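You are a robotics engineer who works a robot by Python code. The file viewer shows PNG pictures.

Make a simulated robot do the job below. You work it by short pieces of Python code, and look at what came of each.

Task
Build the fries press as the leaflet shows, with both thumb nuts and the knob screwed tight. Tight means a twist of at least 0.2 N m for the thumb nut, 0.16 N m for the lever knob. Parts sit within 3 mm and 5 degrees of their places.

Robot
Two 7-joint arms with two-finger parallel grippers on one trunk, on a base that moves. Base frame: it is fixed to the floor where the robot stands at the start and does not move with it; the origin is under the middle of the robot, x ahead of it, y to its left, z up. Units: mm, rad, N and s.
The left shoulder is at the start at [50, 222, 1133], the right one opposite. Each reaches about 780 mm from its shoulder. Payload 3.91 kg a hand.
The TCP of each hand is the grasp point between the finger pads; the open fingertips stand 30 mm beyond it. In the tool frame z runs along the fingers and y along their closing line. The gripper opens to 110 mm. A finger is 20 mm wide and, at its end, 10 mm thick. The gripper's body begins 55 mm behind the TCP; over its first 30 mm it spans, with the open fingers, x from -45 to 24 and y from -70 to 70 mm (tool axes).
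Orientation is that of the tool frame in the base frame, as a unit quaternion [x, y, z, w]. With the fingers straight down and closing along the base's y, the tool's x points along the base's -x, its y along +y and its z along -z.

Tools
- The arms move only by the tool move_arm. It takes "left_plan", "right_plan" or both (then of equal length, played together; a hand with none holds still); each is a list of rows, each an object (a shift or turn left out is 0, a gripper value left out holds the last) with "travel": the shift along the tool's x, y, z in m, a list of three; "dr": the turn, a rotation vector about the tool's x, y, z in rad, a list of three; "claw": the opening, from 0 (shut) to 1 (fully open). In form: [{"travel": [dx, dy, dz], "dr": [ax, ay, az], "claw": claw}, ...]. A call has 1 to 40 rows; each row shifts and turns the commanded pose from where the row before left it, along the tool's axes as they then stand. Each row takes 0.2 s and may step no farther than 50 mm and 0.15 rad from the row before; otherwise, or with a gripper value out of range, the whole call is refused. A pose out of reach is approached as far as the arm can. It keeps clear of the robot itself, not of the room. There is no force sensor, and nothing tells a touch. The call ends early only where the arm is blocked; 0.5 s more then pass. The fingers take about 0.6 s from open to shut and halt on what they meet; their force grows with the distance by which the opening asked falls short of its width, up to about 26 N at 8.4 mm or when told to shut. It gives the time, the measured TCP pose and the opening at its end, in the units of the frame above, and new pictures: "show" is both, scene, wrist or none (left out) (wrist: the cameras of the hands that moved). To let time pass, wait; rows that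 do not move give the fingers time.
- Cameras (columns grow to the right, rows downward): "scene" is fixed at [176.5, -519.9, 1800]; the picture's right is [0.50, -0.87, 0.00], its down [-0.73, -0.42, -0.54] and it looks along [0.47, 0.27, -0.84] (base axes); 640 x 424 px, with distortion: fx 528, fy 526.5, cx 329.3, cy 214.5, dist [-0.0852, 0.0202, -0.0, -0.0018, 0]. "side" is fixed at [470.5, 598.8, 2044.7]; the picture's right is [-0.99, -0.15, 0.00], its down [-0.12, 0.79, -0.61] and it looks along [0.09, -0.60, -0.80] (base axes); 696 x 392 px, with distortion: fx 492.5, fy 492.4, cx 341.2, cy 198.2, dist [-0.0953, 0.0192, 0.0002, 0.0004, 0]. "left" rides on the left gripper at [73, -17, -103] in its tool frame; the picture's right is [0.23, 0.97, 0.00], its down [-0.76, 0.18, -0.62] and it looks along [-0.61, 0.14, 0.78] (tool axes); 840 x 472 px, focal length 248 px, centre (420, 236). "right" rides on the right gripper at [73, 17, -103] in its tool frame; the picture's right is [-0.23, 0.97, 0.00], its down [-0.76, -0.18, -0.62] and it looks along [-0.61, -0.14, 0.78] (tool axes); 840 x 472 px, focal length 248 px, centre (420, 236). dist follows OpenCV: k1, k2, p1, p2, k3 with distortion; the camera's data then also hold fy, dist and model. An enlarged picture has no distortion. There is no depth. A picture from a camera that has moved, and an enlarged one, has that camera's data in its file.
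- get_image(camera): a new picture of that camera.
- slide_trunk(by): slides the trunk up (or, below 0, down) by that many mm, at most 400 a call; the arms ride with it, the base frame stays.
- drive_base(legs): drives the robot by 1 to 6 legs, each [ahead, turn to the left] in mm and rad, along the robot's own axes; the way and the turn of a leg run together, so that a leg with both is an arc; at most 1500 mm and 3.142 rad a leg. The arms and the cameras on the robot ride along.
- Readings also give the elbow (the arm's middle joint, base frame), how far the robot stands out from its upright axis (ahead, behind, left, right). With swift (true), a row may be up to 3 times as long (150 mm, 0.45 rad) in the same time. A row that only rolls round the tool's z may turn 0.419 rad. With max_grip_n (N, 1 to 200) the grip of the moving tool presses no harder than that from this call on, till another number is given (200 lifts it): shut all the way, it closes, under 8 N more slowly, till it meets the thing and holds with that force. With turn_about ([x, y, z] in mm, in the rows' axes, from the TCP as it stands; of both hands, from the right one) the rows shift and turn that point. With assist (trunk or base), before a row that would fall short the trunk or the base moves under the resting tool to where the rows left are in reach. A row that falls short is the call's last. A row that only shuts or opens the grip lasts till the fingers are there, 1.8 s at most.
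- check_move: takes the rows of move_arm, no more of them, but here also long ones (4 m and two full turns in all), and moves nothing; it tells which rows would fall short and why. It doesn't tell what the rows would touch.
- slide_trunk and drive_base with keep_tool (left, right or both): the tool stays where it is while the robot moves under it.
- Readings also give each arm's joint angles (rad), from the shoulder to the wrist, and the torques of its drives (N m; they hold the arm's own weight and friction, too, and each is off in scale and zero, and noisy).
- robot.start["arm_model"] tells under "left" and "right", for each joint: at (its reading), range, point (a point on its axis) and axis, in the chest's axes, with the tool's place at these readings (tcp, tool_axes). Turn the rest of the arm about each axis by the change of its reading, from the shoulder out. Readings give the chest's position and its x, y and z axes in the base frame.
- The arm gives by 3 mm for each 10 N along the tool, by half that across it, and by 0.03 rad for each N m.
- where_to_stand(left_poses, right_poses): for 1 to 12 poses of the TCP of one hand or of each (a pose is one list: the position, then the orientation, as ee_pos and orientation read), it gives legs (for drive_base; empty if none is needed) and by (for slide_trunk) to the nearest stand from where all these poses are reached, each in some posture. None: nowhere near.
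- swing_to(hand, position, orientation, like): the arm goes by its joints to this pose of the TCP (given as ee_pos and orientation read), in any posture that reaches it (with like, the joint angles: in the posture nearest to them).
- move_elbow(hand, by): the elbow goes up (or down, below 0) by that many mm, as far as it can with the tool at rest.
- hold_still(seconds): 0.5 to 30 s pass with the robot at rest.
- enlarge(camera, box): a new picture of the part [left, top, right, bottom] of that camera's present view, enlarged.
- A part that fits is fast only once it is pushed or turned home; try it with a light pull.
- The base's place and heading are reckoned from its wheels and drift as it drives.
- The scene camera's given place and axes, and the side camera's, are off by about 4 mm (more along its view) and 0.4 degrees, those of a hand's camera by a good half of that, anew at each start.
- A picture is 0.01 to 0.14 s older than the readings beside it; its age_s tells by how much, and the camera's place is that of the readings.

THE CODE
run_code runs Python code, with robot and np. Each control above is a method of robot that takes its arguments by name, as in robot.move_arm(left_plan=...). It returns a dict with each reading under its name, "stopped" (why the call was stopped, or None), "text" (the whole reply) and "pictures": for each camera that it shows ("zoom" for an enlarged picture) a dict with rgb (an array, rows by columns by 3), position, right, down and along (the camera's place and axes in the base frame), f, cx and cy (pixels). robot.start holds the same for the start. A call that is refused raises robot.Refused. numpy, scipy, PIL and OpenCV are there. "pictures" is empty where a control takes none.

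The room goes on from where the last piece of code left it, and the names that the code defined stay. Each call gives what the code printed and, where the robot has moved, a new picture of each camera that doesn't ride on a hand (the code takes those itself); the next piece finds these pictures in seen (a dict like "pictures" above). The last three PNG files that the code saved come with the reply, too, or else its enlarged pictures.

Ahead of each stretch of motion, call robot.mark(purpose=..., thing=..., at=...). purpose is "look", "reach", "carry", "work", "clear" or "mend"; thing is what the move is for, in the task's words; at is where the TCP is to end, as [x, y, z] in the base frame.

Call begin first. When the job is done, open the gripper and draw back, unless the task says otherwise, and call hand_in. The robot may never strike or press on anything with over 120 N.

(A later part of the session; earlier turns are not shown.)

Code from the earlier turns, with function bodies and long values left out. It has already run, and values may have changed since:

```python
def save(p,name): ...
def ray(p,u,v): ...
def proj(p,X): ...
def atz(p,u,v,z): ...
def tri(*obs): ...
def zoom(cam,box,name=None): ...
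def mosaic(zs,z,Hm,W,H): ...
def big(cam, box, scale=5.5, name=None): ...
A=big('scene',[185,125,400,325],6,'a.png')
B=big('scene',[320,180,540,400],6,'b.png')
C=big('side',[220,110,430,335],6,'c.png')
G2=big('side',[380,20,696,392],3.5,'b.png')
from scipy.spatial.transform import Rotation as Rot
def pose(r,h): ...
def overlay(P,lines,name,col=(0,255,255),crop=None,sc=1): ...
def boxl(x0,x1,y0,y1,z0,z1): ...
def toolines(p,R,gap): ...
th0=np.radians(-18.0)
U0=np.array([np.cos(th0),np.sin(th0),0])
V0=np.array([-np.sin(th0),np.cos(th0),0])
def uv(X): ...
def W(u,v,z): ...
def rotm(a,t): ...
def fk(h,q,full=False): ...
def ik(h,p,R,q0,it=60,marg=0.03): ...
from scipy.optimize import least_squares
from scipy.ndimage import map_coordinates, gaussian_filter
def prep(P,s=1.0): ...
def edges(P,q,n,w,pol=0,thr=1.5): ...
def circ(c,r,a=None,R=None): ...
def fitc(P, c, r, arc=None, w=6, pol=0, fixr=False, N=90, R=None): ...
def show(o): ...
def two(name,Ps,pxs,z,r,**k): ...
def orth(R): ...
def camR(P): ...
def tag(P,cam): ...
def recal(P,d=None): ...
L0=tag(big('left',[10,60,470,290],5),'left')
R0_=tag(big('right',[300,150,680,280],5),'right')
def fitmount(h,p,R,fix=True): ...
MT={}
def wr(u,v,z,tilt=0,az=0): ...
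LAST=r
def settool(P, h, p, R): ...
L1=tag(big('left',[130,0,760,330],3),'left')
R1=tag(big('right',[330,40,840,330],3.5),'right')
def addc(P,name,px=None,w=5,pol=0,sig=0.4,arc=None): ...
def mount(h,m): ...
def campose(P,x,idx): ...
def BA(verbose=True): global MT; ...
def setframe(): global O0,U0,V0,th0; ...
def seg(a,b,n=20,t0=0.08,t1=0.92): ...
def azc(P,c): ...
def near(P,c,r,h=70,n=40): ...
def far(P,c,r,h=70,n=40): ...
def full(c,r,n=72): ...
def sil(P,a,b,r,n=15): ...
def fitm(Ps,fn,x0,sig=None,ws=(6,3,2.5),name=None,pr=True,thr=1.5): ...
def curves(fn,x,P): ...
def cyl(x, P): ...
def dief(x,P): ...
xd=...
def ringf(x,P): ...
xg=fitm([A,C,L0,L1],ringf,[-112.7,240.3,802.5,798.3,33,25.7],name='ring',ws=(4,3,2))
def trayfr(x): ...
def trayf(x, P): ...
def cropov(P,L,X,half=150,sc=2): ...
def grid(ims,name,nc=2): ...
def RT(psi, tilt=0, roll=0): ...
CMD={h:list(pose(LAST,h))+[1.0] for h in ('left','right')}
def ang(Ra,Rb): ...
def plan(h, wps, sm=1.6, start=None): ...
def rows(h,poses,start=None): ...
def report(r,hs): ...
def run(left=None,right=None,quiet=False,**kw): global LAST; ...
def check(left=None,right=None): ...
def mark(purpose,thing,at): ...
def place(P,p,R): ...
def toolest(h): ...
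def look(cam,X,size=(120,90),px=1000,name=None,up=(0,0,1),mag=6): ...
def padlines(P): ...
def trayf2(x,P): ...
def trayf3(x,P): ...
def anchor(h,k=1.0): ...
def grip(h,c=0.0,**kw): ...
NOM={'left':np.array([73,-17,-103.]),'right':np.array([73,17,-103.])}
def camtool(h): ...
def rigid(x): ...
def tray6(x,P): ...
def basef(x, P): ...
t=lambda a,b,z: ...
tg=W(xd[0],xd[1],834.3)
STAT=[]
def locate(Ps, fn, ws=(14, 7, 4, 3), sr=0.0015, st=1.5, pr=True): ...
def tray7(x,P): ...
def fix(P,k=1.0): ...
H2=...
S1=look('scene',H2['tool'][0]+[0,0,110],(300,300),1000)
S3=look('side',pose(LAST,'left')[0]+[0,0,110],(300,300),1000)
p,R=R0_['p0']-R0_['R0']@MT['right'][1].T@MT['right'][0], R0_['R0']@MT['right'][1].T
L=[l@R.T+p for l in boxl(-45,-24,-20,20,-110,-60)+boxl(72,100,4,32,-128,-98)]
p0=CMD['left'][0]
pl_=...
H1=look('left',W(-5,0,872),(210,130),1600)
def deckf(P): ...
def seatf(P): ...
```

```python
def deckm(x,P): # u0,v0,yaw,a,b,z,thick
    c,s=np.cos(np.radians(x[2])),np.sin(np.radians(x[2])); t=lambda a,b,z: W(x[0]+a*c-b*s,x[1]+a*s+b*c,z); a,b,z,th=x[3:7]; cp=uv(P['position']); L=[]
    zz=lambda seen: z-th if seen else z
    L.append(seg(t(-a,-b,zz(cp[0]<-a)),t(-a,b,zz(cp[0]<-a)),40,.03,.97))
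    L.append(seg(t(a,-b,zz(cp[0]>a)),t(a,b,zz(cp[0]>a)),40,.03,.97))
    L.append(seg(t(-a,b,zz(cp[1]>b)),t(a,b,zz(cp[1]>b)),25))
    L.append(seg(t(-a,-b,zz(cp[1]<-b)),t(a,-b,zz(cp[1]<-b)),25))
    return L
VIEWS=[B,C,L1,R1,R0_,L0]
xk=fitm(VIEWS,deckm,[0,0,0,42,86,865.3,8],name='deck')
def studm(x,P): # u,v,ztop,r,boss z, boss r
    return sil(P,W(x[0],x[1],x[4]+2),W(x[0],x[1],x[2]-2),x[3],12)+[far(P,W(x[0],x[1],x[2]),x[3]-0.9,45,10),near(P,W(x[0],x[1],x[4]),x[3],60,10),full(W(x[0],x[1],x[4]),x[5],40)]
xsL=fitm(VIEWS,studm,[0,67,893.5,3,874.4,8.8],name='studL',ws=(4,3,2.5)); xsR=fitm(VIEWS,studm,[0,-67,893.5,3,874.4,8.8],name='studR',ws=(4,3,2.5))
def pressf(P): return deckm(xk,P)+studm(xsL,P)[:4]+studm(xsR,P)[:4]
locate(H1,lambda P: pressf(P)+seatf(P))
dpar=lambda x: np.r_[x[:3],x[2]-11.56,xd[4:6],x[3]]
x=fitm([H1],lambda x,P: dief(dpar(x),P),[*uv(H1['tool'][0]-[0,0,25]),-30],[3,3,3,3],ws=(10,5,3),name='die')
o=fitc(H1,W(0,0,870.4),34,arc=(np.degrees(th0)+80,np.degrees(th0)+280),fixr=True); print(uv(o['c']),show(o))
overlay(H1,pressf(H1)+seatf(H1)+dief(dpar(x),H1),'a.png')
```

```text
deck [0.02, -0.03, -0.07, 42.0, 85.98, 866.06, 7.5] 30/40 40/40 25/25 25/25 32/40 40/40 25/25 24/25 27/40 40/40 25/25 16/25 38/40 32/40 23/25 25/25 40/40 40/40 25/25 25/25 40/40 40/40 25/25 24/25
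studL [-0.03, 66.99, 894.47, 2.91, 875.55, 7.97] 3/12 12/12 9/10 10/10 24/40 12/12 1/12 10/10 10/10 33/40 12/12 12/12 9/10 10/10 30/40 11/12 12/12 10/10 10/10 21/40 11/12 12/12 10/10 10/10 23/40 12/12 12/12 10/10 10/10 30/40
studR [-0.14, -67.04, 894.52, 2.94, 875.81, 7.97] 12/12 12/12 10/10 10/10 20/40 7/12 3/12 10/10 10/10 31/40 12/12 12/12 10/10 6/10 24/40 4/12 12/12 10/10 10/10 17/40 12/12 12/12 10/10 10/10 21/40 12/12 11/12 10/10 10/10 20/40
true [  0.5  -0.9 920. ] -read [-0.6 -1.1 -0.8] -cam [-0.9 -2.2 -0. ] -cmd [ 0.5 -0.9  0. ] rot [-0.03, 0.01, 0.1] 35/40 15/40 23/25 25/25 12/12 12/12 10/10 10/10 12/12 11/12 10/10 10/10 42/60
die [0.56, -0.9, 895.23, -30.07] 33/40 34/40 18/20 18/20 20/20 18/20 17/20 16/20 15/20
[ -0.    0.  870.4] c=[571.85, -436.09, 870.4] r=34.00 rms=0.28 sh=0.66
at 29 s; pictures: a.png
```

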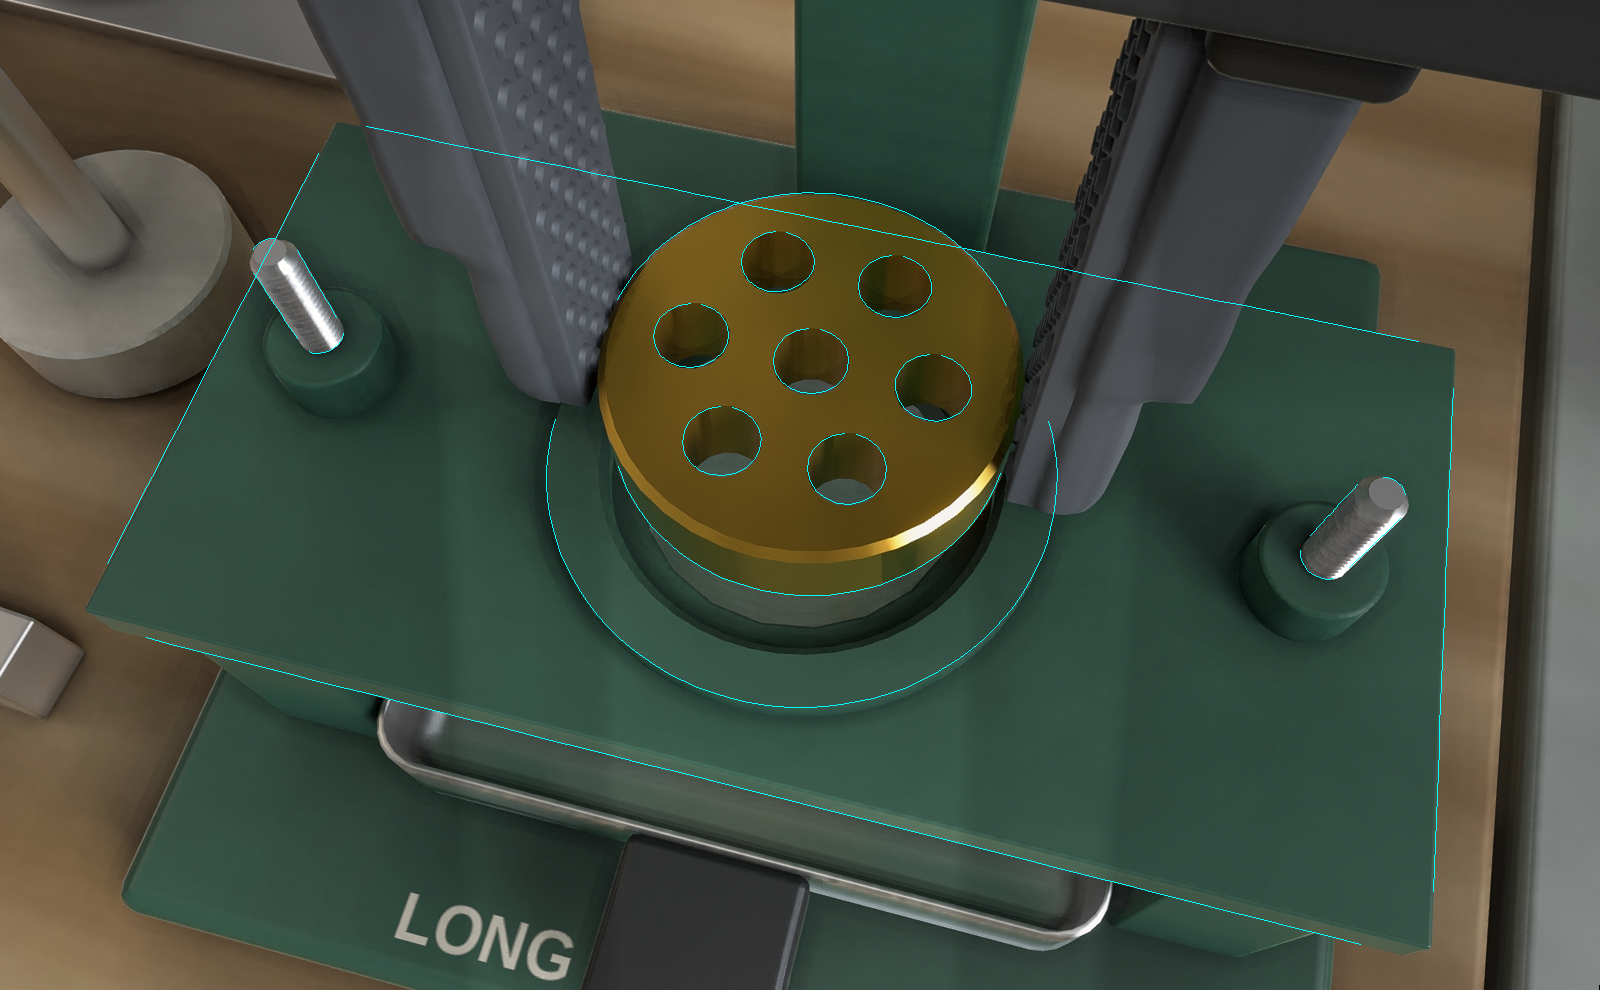

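```python
def shift(h,du=0,dv=0,dz=0): return CMD[h][0]+du*U0+dv*V0+np.array([0,0,dz])
fix(H1)
pl_=plan('left',[(shift('left',-x[0],-x[1],-7),None,None,7),(shift('left',-x[0],-x[1],878.3-x[2]-0.2),None,None,4)],sm=1.0)
run(left=pl_)
H1=look('left',W(-5,0,872),(210,130),1600)
locate(H1,lambda P: pressf(P)+seatf(P),ws=(10,5,3))
x=fitm([H1],lambda x,P: dief(dpar(x),P)[2:],[*uv(H1['tool'][0]-[0,0,25]),-30],[3,3,3,3],ws=(10,5,3),name='die')
overlay(H1,pressf(H1)+seatf(H1)+dief(dpar(x),H1),'a.png')
```

```text
left t 30.8 at [  1.6   1.7 902.6] err [ 1.7  1.6 -0.3] rot [-0.23, 0.03, -0.22] gap 49.3 q [1.48, -0.28, -1.64, 1.18, 1.51, -1.5, 1.32] elb [ -88.  276. 1112.] tq7 -0.11
  base [225.7, -207.6, -0.173] chest [225.6, -210.0, 1139.5] stopped None
true [  1.    1.7 901.6] -read [-0.7  0.  -1. ] -cam [-0.9 -0.3 -1.9] -cmd [ 1.1  1.7 -1.3] rot [-0.18, -0.02, 0.06] 1/40 25/40 23/25 1/25 12/12 12/12 10/10 0/10 0/12 5/12 0/10 2/10 16/60
die [0.82, 1.56, 877.38, -30.09] 20/20 19/20 20/20 19/20 18/20 16/20 17/20
at 31 s; pictures: scene, side, a.png
```

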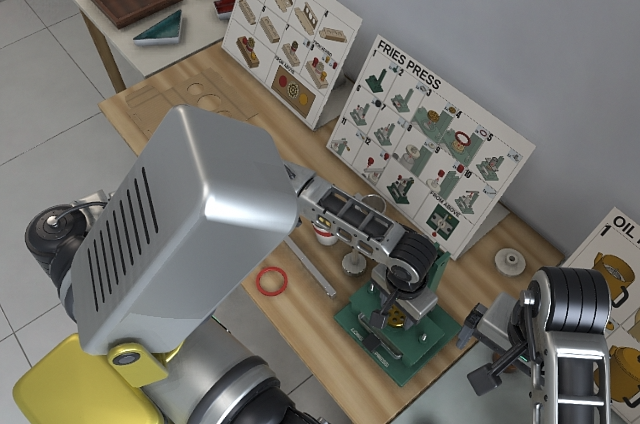

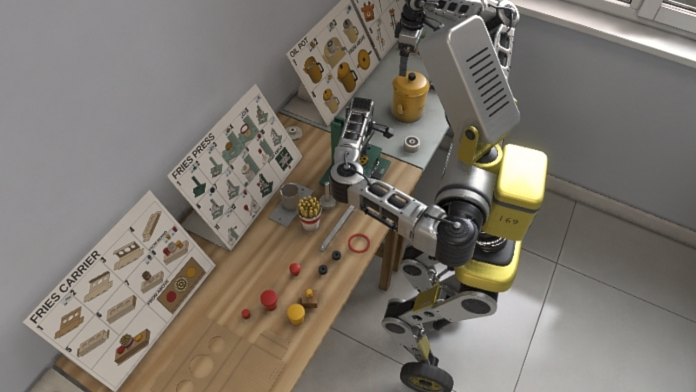

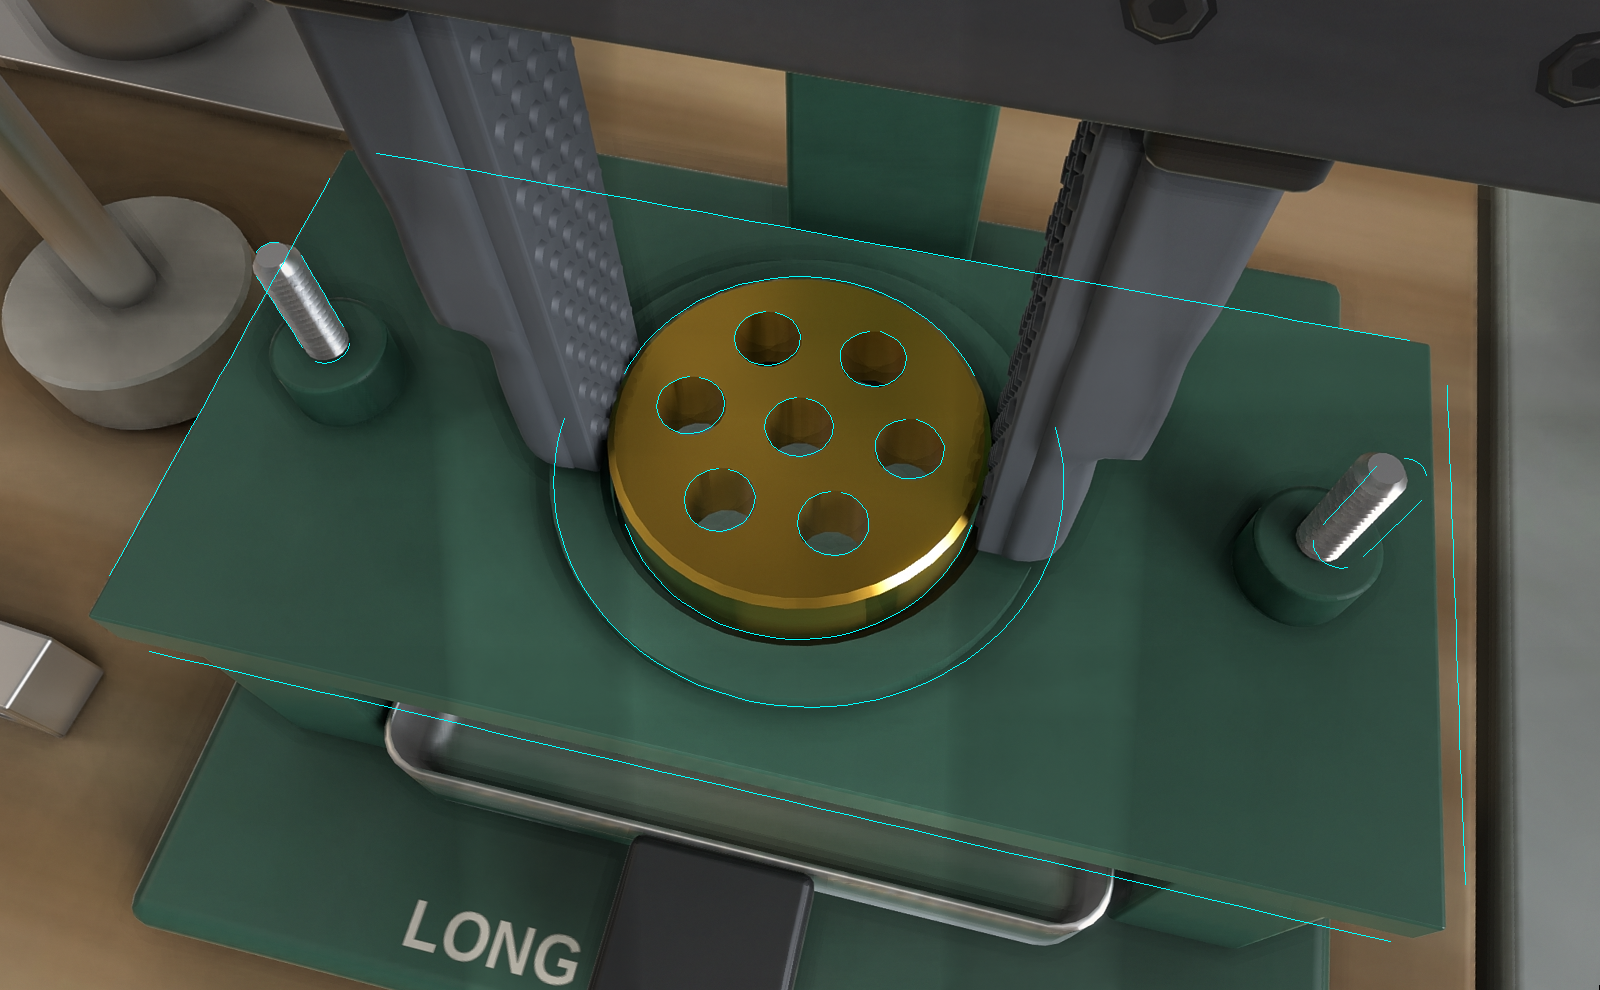

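```python
def coarse(Ps,fn,rng=4.0,step=0.67):
    G=np.arange(-rng,rng+.01,step); offs=np.array(np.meshgrid(G,G,G)).reshape(3,-1).T; sc=np.zeros(len(offs))
    for P in Ps:
        g=np.stack([gaussian_filter(P['rgb'][...,c].astype(np.float32),2.0) for c in range(3)],-1)
        gy,gx=np.gradient(g,axis=(0,1)); H,Wd=g.shape[:2]
        for cv in fn(P):
            if isinstance(cv,tuple): cv=cv[0]
            q=proj(P,cv); t=np.gradient(q,axis=0); n=np.stack([t[:,1],-t[:,0]],-1); n/=np.linalg.norm(n,axis=1)[:,None]
            qq=np.round(proj(P,cv[None]-offs[:,None,:])).astype(int); ok=(qq[...,0]>=0)&(qq[...,0]<Wd)&(qq[...,1]>=0)&(qq[...,1]<H)
            xx=np.clip(qq[...,0],0,Wd-1); yy=np.clip(qq[...,1],0,H-1)
            m=np.linalg.norm(gx[yy,xx]*n[None,:,0,None]+gy[yy,xx]*n[None,:,1,None],axis=-1)
            sc+=(np.sqrt(np.minimum(m,6))*ok).sum(1)
    return offs[np.argmax(sc)]
def locate(Ps,fn,ws=(6,4,3),sr=0.0015,st=3,pr=True,rng=4.0):
    if isinstance(Ps,dict): Ps=[Ps]
    h=Ps[0]['cam']; tp,tR=Ps[0].get('tool0',Ps[0]['tool']); x=np.zeros(6); sig=np.array([st]*3+[sr]*3)
    def put(x,P):
        R=Rot.from_rotvec(x[3:]).as_matrix()@tR; p=tp+x[:3]; P['tool']=(p,R); place(P,p+R@MT[h][0],R@MT[h][1])
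    for P in Ps: P['tool0']=(tp,tR); put(x,P)
    if rng: x[:3]=coarse(Ps,fn,rng,rng/6)
    for w in ws:
        D=[]
        for P in Ps:
            put(x,P)
            for cv in fn(P):
                pol=0
                if isinstance(cv,tuple): cv,pol=cv
                q=proj(P,cv); t=np.gradient(q,axis=0); n=np.stack([t[:,1],-t[:,0]],-1); n/=np.linalg.norm(n,axis=1)[:,None]
                e,ok,b=edges(P,q,n,w,pol); D.append((cv,e,n,ok,P))
        def f(y):
            for P in Ps: put(y,P)
            return np.concatenate([((proj(P,cv)-e)*n).sum(1)[ok] for cv,e,n,ok,P in D]+[y/sig*3])
        s=least_squares(f,x,loss='cauchy',f_scale=max(1.0,w/5),x_scale=sig); x=s.x
    for P in Ps: put(x,P)
    k=0;stt=[]
    for cv,e,n,ok,P in D:
        rr=s.fun[k:k+ok.sum()];k+=ok.sum(); stt.append(f"{(np.abs(rr)<1.5).sum()}/{len(ok)}")
    P=Ps[0]; p,R=P['tool']; d=lambda a: np.array([a@U0,a@V0,a[2]])
    ct=P['rep'][0]-tR@NOM[h]
    if pr: print('true',uv(p),'-read',d(p-tp),'-cam',d(p-ct),'-cmd',d(p-P['cmd'][0]),'rot',np.round(np.degrees(x[3:]),2).tolist(),' '.join(stt))
    STAT.append((h,p,R,tp,tR,ct,P['cmd'])); return p,R
STAT.pop()
locate(H1,lambda P: pressf(P)+seatf(P))
x=fitm([H1],lambda x,P: dief(dpar(x),P)[2:],[*uv(H1['tool'][0]-[0,0,25]),-30],[3,3,3,3],ws=(10,5,3),name='die')
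overlay(H1,pressf(H1)+seatf(H1)+dief(dpar(x),H1),'a.png')
```

```text
true [ -0.4   0.1 903.5] -read [-2.1 -1.6  0.9] -cam [-2.3 -1.9  0. ] -cmd [-0.3  0.   0.6] rot [-0.04, 0.01, 0.06] 33/40 21/40 24/25 25/25 12/12 12/12 10/10 9/10 12/12 12/12 10/10 10/10 31/60
die [-0.58, -0.01, 879.23, -30.12] 20/20 19/20 20/20 19/20 18/20 16/20 18/20
at 31 s; pictures: a.png
```

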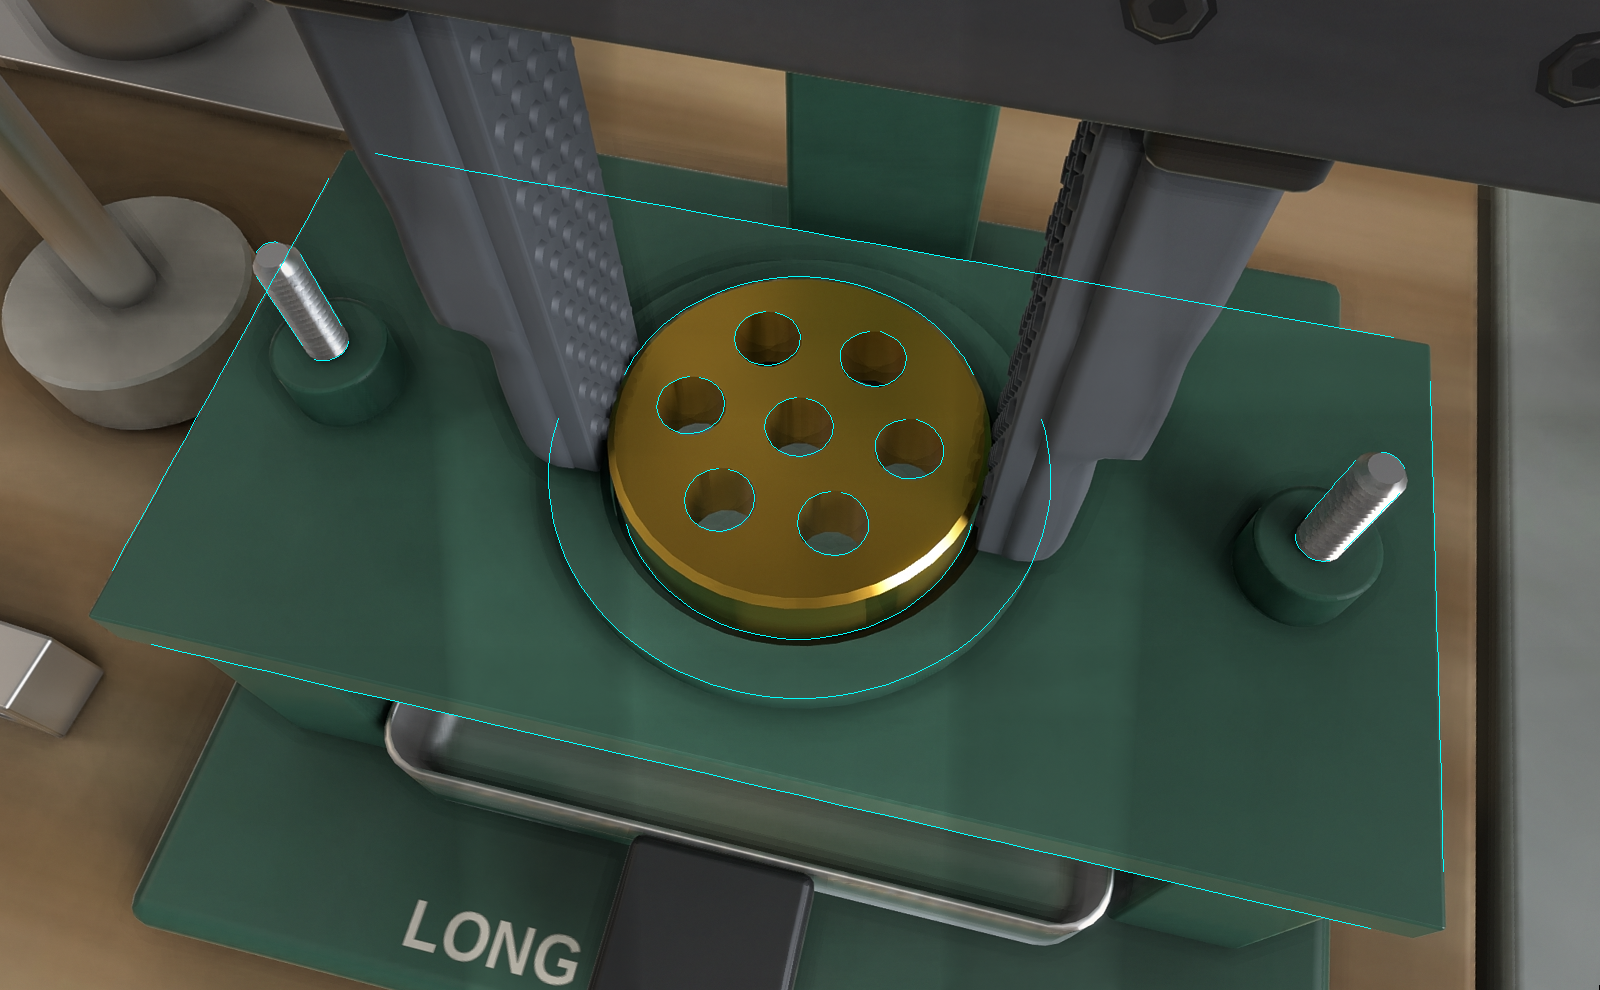

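```python
mark('clear','die',CMD['left'][0]+[0,0,35]); grip('left',0.53)
tg=W(xg[0],xg[1],829.0)
pl_=plan('left',[(shift('left',dz=38),None,0.6,22),(W(-85,130,938),None,0.72,45),(tg+[0,0,45],None,None,45),(tg+[0,0,16],None,None,18)],sm=1.8)
print([ (uv(a).round().tolist()) for a,b,c in pl_])
mark('reach','ring',tg); run(left=pl_)
H1=look('left',W(-110,245,805),(170,120),1400)
def ringv(P,x=None):
    x=xg if x is None else x
    t=W(x[0],x[1],x[2]);b=W(x[0],x[1],x[3]); return [far(P,t,x[4],60),near(P,b,x[4]),near(P,t,x[5],80,50),far(P,t,x[5],50)]
locate(H1,ringv,st=1.0)
overlay(H1,ringv(H1)+padlines(H1),'a.png')
S2=look('scene',W(0,0,875),(130,110),800)
x=fitm([S2],lambda x,P: dief(dpar(x),P)[2:],[0,0,878.3,-30],[3,3,.1,3],ws=(5,3),name='die')
overlay(S2,dief(dpar(x),S2)+seatf(S2),'b.png')
```

```text
left t 31.4 at [  2.    1.9 902.7] err [ 2.1  1.8 -0.2] rot [-0.34, 0.05, -0.22] gap 58.3 q [1.48, -0.28, -1.63, 1.18, 1.51, -1.5, 1.32] elb [ -88.  276. 1112.] tq7 0.0
  base [225.7, -207.6, -0.173] chest [225.6, -210.0, 1139.5] stopped None
[[-0.0, 0.0, 909.0], [-0.0, 1.0, 926.0], [-9.0, 14.0, 938.0], [-30.0, 46.0, 940.0], [-53.0, 82.0, 939.0], [-75.0, 118.0, 936.0], [-91.0, 153.0, 924.0], [-100.0, 190.0, 903.0], [-109.0, 223.0, 883.0], [-113.0, 239.0, 864.0], [-113.0, 240.0, 850.0], [-113.0, 240.0, 845.0]]
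left t 34.2 at [-112.8  240.   842.8] err [ 0.1 -0.3 -2.2] rot [0.23, -0.03, 0.14] gap 79.3 q [1.37, 0.6, -1.76, 2.2, 1.25, -1.43, 1.51] elb [-151.  524. 1079.] tq7 -0.03
  base [225.7, -207.6, -0.173] chest [224.4, -210.1, 1136.6] stopped None
true [-114.   238.7  844.7] -read [-1.1 -1.3  1.9] -cam [-1.4 -1.9 -0.2] -cmd [-1.  -1.6 -0.3] rot [0.0, 0.01, 0.0] 0/40 36/40 37/50 40/40
die [0.21, 0.45, 878.36, -30.14] 20/20 20/20 20/20 20/20 20/20 20/20 20/20
at 34 s; pictures: scene, side, a.png, b.png
```

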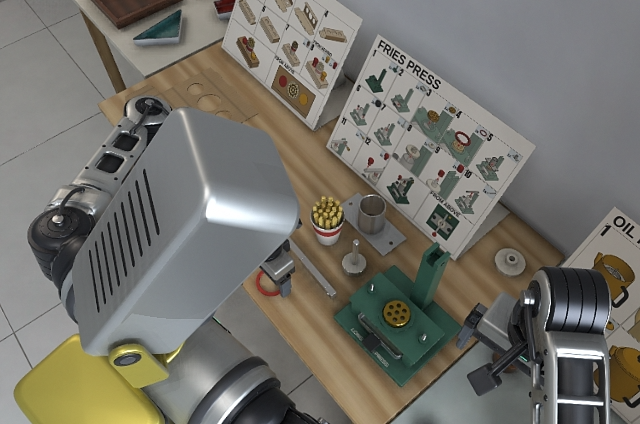

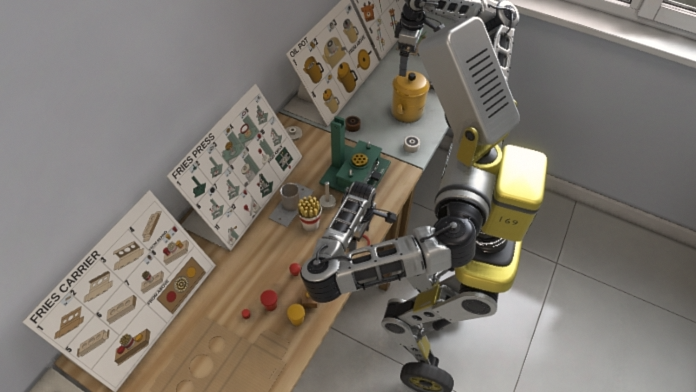

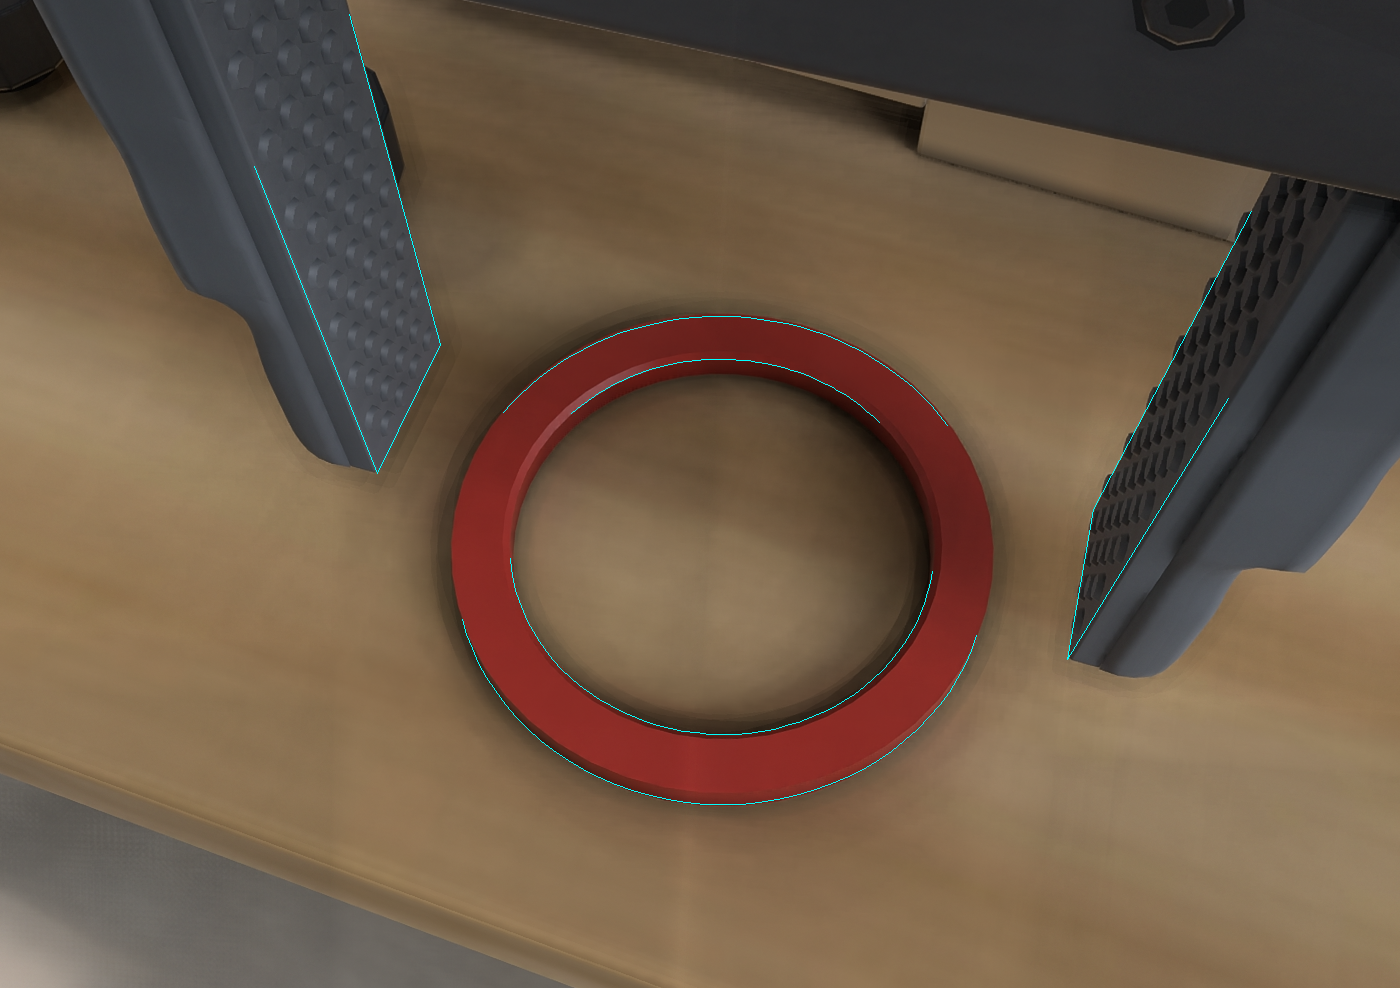

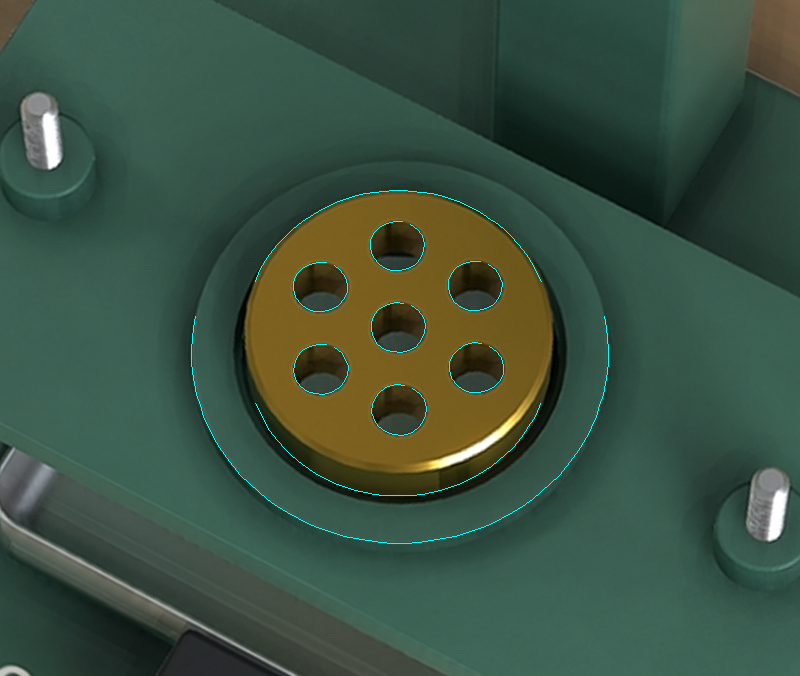

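```python
fix(H1,0.9)
run(left=plan('left',[(tg-[0,0,0.3],None,0.68,9)],sm=1.0))
H1=look('left',W(-110,245,805),(170,120),1400)
p,R=locate(H1,ringv,st=1.0)
if p[2]<830.0:
    grip('left')
    H2=look('left',W(-110,245,805),(170,120),1400)
    locate(H2,ringv,st=1.0)
    overlay(H2,ringv(H2)+padlines(H2),'a.png')
```

```text
left t 35.3 at [-112.4  242.9  829.4] err [0.6 2.6 0.7] rot [0.0, 0.0, 0.01] gap 74.6 q [1.34, 0.6, -1.78, 2.18, 1.22, -1.4, 1.49] elb [-153.  522. 1076.] tq7 -0.04
  base [225.7, -207.5, -0.173] chest [224.2, -210.1, 1136.7] stopped None
true [-112.   241.7  831.7] -read [ 0.3 -1.3  2.3] -cam [-2.1 -1.2  1. ] -cmd [0.9 1.4 3. ] rot [0.0, 2.36, -0.0] 25/40 36/40 39/50 26/40
at 35 s; pictures: scene, side, 635_zoom.png, 636_zoom.png, 637_zoom.png
```

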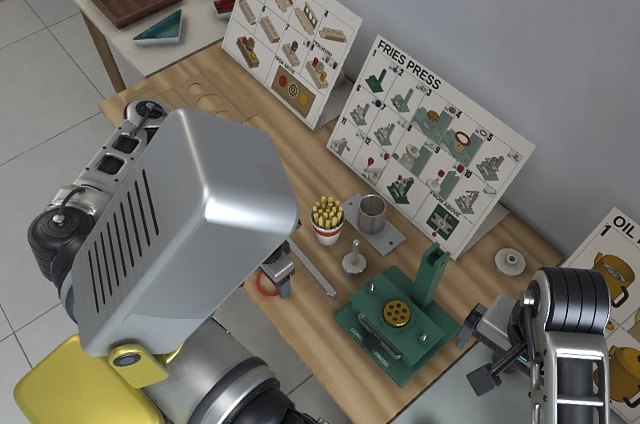

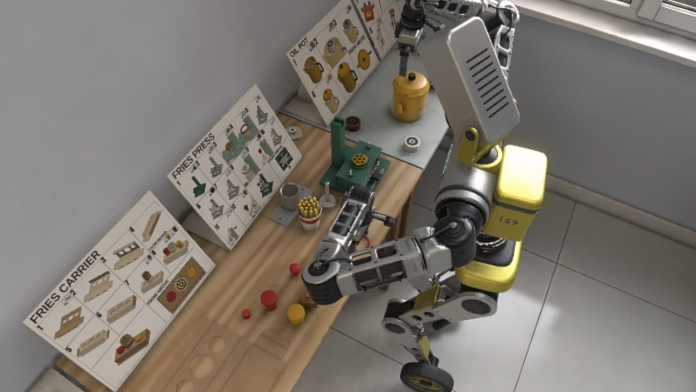

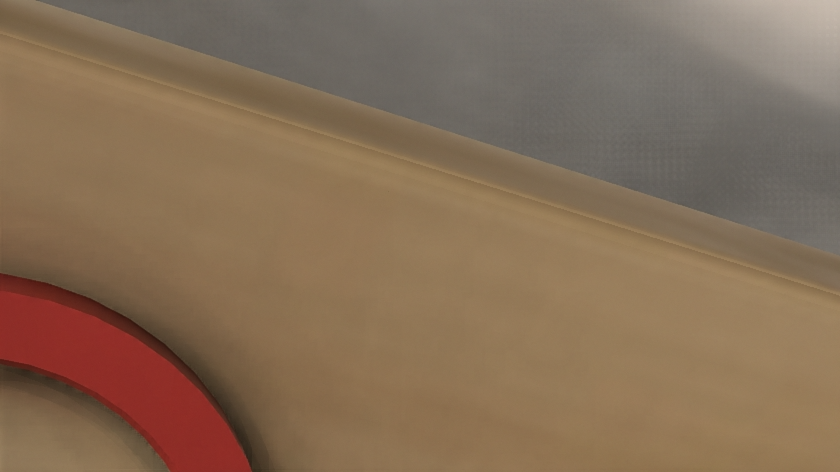

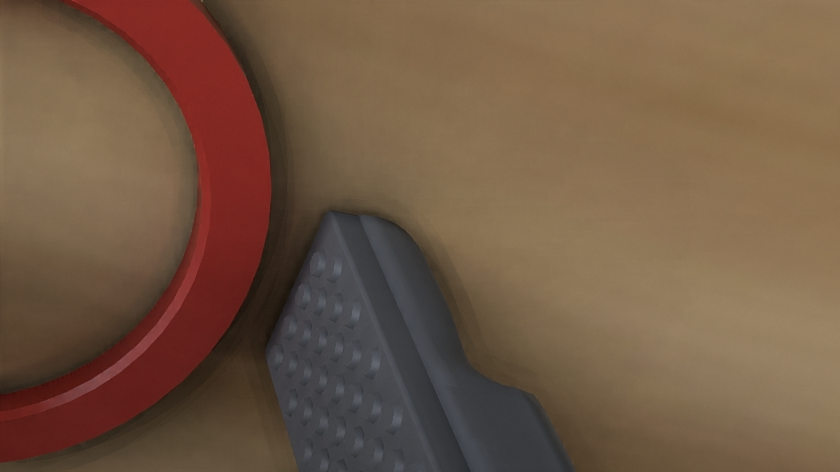

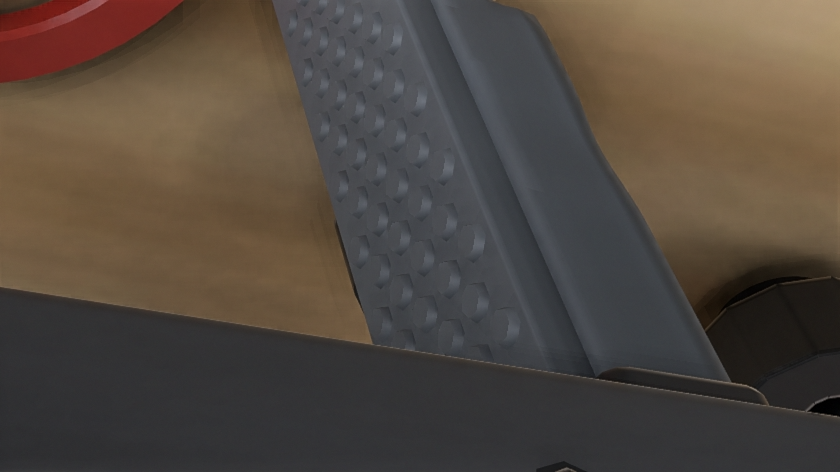

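```python
import inspect
def rob(r,s): return s*np.sign(r)*np.sqrt(np.log1p((r/s)**2))
def gather(Ps,cvsf,w,thr=1.5):
    D=[]
    for P in Ps:
        for cv in cvsf(P):
            pol=0
            if isinstance(cv,tuple): cv,pol=cv
            q=proj(P,cv); t=np.gradient(q,axis=0); n=np.stack([t[:,1],-t[:,0]],-1); n/=np.linalg.norm(n,axis=1)[:,None]
            e,ok,b=edges(P,q,n,w,pol,thr); D.append((cv,e,n,ok,P))
    return D
def stats(D,fun,tol=1.1):
    k=0;st=[]
    for cv,e,n,ok,P in D:
        rr=fun[k:k+ok.sum()];k+=ok.sum(); st.append(f"{(np.abs(rr)<tol).sum()}/{len(ok)}")
    return ' '.join(st)
def fitm(Ps,fn,x0,sig=None,ws=(6,3,2.5),name=None,pr=True,thr=1.5,start=None):
    x0=np.array(x0,float); x=x0.copy() if start is None else np.array(start,float); sig=np.full(len(x),50.) if sig is None else np.array(sig,float)
    for w in ws:
        D=gather(Ps,lambda P: fn(x,P),w,thr); sc=max(0.8,w/5)
        def f(y):
            cvs=[cv for P in Ps for cv in curves(fn,y,P)]
            return np.r_[rob(np.concatenate([((proj(P,cv)-e)*n).sum(1)[ok] for cv,(_,e,n,ok,P) in zip(cvs,D)]),sc),(y-x0)/sig*2]
        s=least_squares(f,x,x_scale=np.minimum(sig,1)); x=s.x
    if pr: print(name or '',np.round(x,2).tolist(),stats(D,s.fun,0.95))
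    return x
def locate(Ps,fn,ws=(6,4,3),sr=0.0015,st=3,pr=True,rng=4.0):
    if isinstance(Ps,dict): Ps=[Ps]
    h=Ps[0]['cam']; tp,tR=Ps[0].get('tool0',Ps[0]['tool']); x=np.zeros(6); sig=np.array([st]*3+[sr]*3)
    def put(x,P):
        R=Rot.from_rotvec(x[3:]).as_matrix()@tR; p=tp+x[:3]; P['tool']=(p,R); place(P,p+R@MT[h][0],R@MT[h][1])
    for P in Ps: P['tool0']=(tp,tR); put(x,P)
    if rng: x[:3]=coarse(Ps,fn,rng,rng/6)
    for w in ws:
        for P in Ps: put(x,P)
        D=gather(Ps,fn,w); sc=max(1.0,w/5)
        def f(y):
            for P in Ps: put(y,P)
            return np.r_[rob(np.concatenate([((proj(P,cv)-e)*n).sum(1)[ok] for cv,e,n,ok,P in D]),sc),y/sig*3]
        s=least_squares(f,x,x_scale=sig); x=s.x
    for P in Ps: put(x,P)
    P=Ps[0]; p,R=P['tool']; d=lambda a: np.array([a@U0,a@V0,a[2]])
    ct=P['rep'][0]-tR@NOM[h]
    if pr: print('true',uv(p),'-read',d(p-tp),'-cam',d(p-ct),'-cmd',d(p-P['cmd'][0]),'rot',np.round(np.degrees(x[3:]),2).tolist(),stats(D,s.fun))
    STAT.append((h,p,R,tp,tR,ct,P['cmd'])); return p,R
STAT.pop()
def ringo(x,P): # u,v,ztop,zbot,ro : outer edges only
    t=W(x[0],x[1],x[2]);b=W(x[0],x[1],x[3]); return [far(P,t,x[4],75,50),near(P,b,x[4],65,40)]
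xo=fitm([A,C,L0,L1,R1],ringo,xg[:5],ws=(4,3,2),name='ring')
locate(H1,lambda P: ringo(xo,P))
overlay(H1,ringo(xo,H1)+[circ(W(*xo[:3]),xo[4])]+padlines(H1),'a.png')
```

```text
ring [-112.98, 240.43, 803.21, 798.23, 32.93] 36/50 29/40 50/50 37/40 30/50 37/40 50/50 20/40 1/50 0/40
true [-112.5  241.6  830. ] -read [-0.1 -1.3  0.6] -cam [-2.6 -1.3 -0.7] -cmd [0.5 1.3 1.3] rot [-0.0, -0.0, 0.0] 50/50 37/40
at 35 s; pictures: a.png
```

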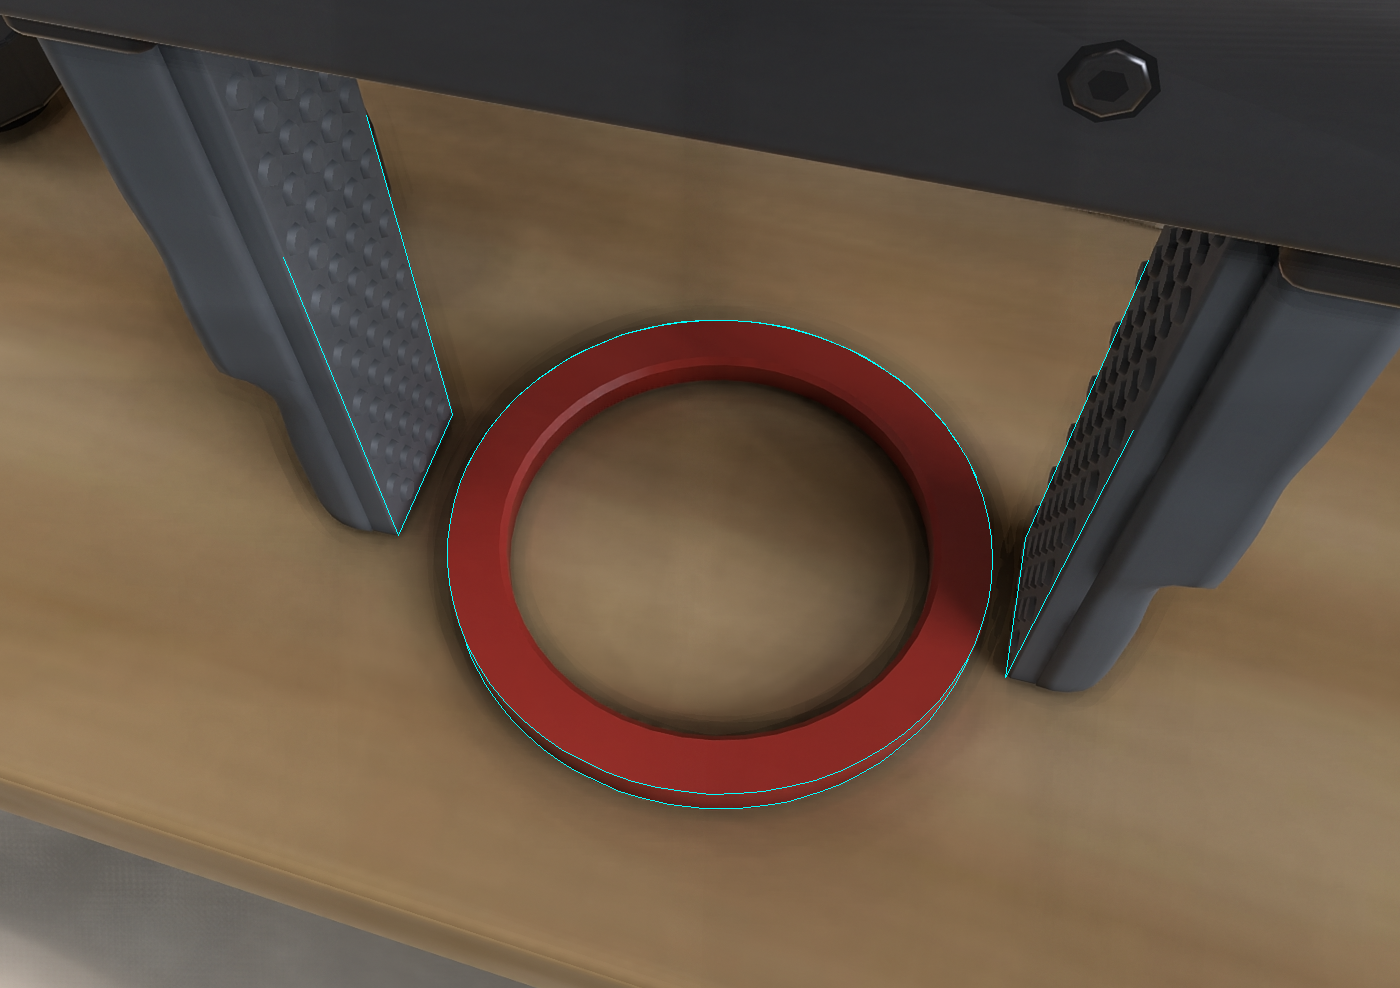

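```python
fix(H1)
tg=W(xo[0],xo[1],829.0)
run(left=[(tg,CMD['left'][1],0.64)],quiet=True); grip('left')
H2=look('left',W(-110,245,805),(170,120),1400)
p,R=locate(H2,lambda P: ringo(xo,P))
if 62<LAST['left_finger_gap']<68:
    p0=CMD['left'][0]
    pl_=plan('left',[(p0+[0,0,40],None,None,22),(W(-95,160,945),None,None,42),(W(-3,4,945),None,None,42),(W(0,0,918),None,None,16)],sm=1.8)
    mark('carry','ring',W(0,0,901)); run(left=pl_)
    H1=look('left',W(-5,0,872),(210,130),1600)
    xdie=np.array([0.21,0.45,878.36,-30.14])
    locate(H1,lambda P: pressf(P))
    rp=lambda x: np.r_[x[:3],x[2]-4.98,xo[4]]
    x=fitm([H1],lambda x,P: ringo(rp(x),P),uv(H1['tool'][0]-[0,0,p[2]-803.2]),[3,3,3],ws=(10,5,3),name='ring')
    overlay(H1,pressf(H1)+ringo(rp(x),H1)+dief(dpar(xdie),H1)[2:],'a.png')
```

```text
left t 36.6 at [-110.1  241.8  830.8] err [2.8 1.4 1.8] rot [0.0, 0.0, 0.01] gap 64.6 q [1.37, 0.6, -1.8, 2.18, 1.24, -1.4, 1.5] elb [-150.  523. 1076.] tq7 -0.07
  base [225.7, -207.6, -0.173] chest [226.2, -209.4, 1132.1] stopped None
true [-112.5  240.2  829.7] -read [-2.3 -1.6 -1.1] -cam [-1.8 -2.6 -0.4] -cmd [ 0.5 -0.2  0.7] rot [-0.0, 0.0, 0.0] 49/50 37/40
left t 39.6 at [  0.8   1.1 918.5] err [0.8 1.1 0.5] rot [0.0, 0.0, 0.01] gap 64.6 q [1.52, -0.28, -1.6, 1.18, 1.53, -1.54, 1.33] elb [ -92.  273. 1117.] tq7 -0.03
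  base [225.7, -207.6, -0.173] chest [226.5, -209.5, 1132.2] stopped None
true [  0.3   0.7 917.4] -read [-0.5 -0.4 -1.1] -cam [-1.7 -2.3  1.1] -cmd [ 0.3  0.7 -0.6] rot [-0.03, 0.02, 0.05] 33/40 13/40 20/25 25/25 12/12 12/12 10/10 9/10 12/12 12/12 10/10 10/10
ring [-0.25, 0.83, 890.94] 48/50 40/40
at 40 s; pictures: scene, side, a.png
```

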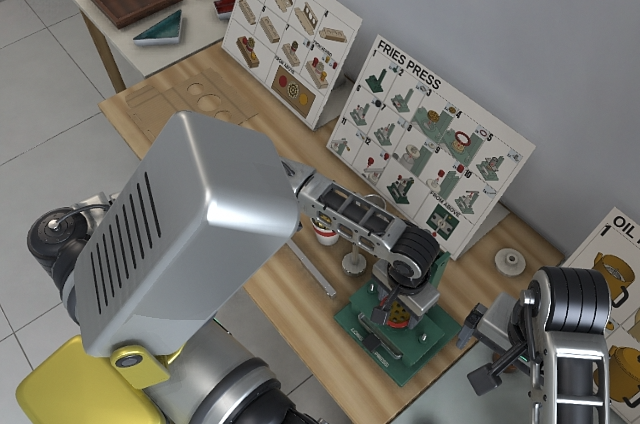

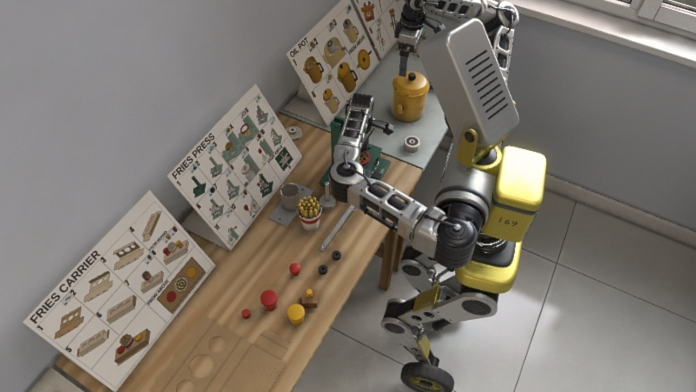

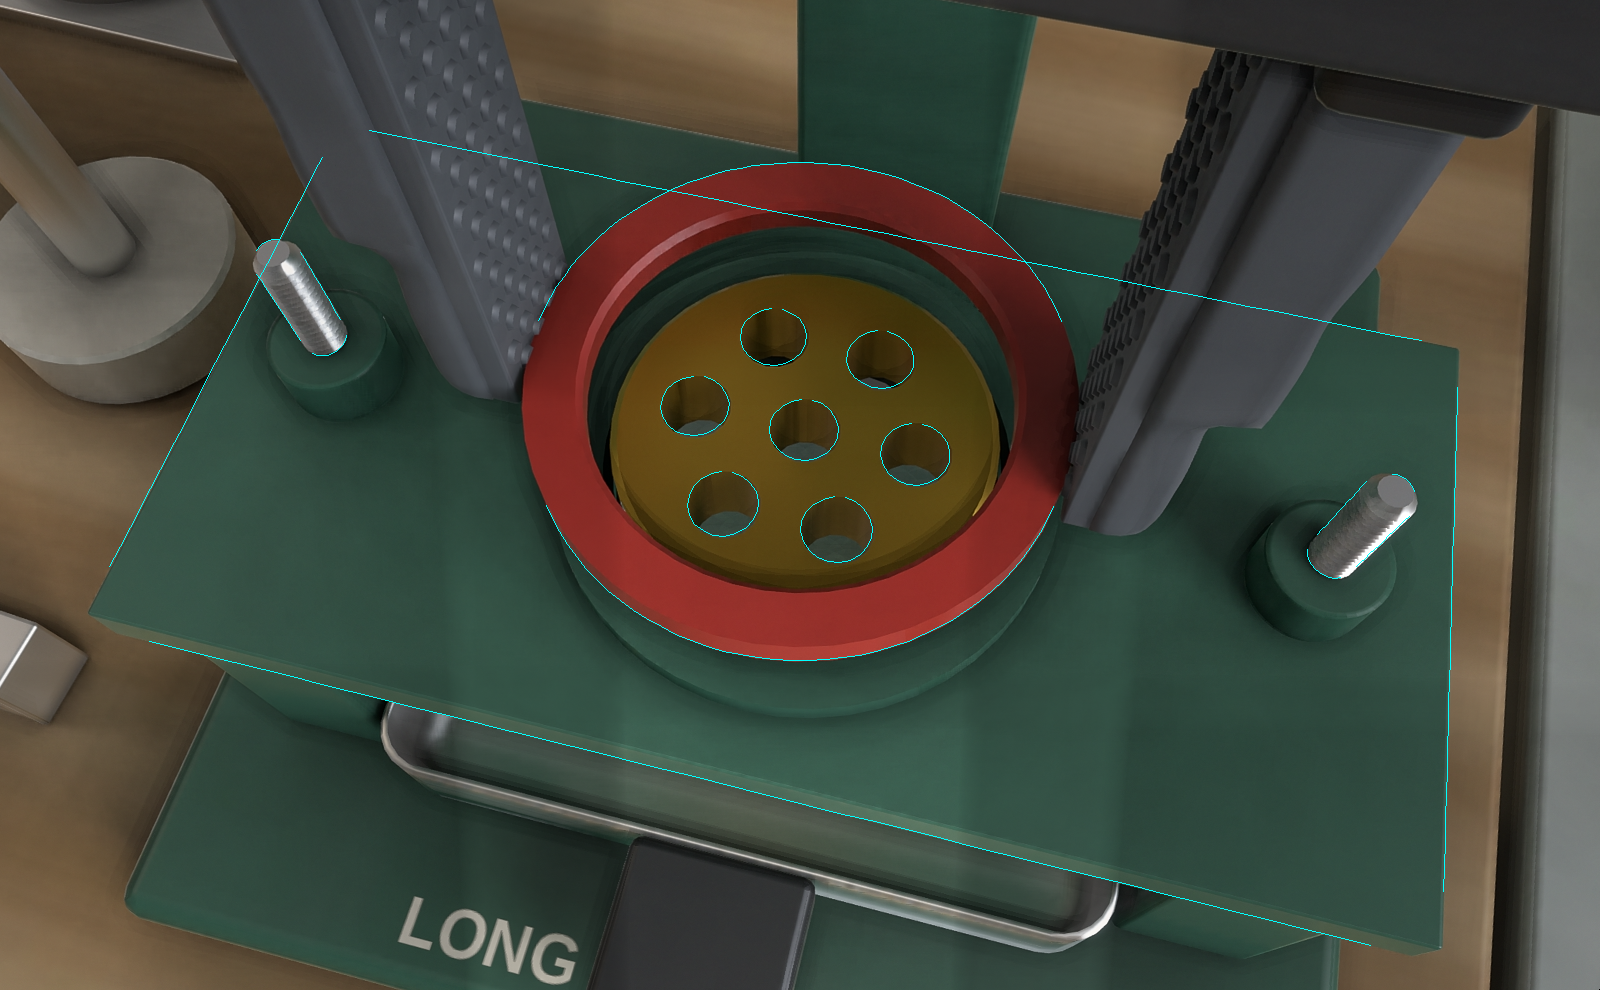

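```python
fix(H1)
du,dv=0.2-x[0],0.4-x[1]
run(left=plan('left',[(shift('left',du,dv,-5),None,None,6),(shift('left',du,dv,875.4-x[2]-0.8),None,None,4)],sm=1.0))
H1=look('left',W(-5,0,872),(210,130),1600)
locate(H1,lambda P: pressf(P)+dief(dpar(xdie),P)[2:])
x=fitm([H1],lambda x,P: ringo(rp(x),P),uv(H1['tool'][0]-[0,0,26.5]),[3,3,3],ws=(10,5,3),name='ring')
overlay(H1,pressf(H1)+ringo(rp(x),H1)+dief(dpar(xdie),H1)[2:],'a.png')
```

```text
left t 40.7 at [  1.5   0.6 902.2] err [0.8 0.3 1.1] rot [0.0, 0.0, 0.01] gap 64.6 q [1.49, -0.28, -1.62, 1.18, 1.51, -1.52, 1.33] elb [ -87.  274. 1108.] tq7 -0.09
  base [225.7, -207.6, -0.173] chest [226.4, -209.4, 1132.2] stopped None
true [  0.1   0.3 902.3] -read [-1.4 -0.3  0.1] -cam [-1.3 -1.6 -0. ] -cmd [-0.6  0.1  1.2] rot [-0.05, 0.03, 0.03] 31/40 30/40 20/25 25/25 12/12 12/12 10/10 8/10 12/12 12/12 10/10 10/10 20/20 20/20 20/20 20/20 20/20 20/20 18/20
ring [-0.42, 0.44, 875.82] 49/50 40/40
at 41 s; pictures: scene, side, a.png
```

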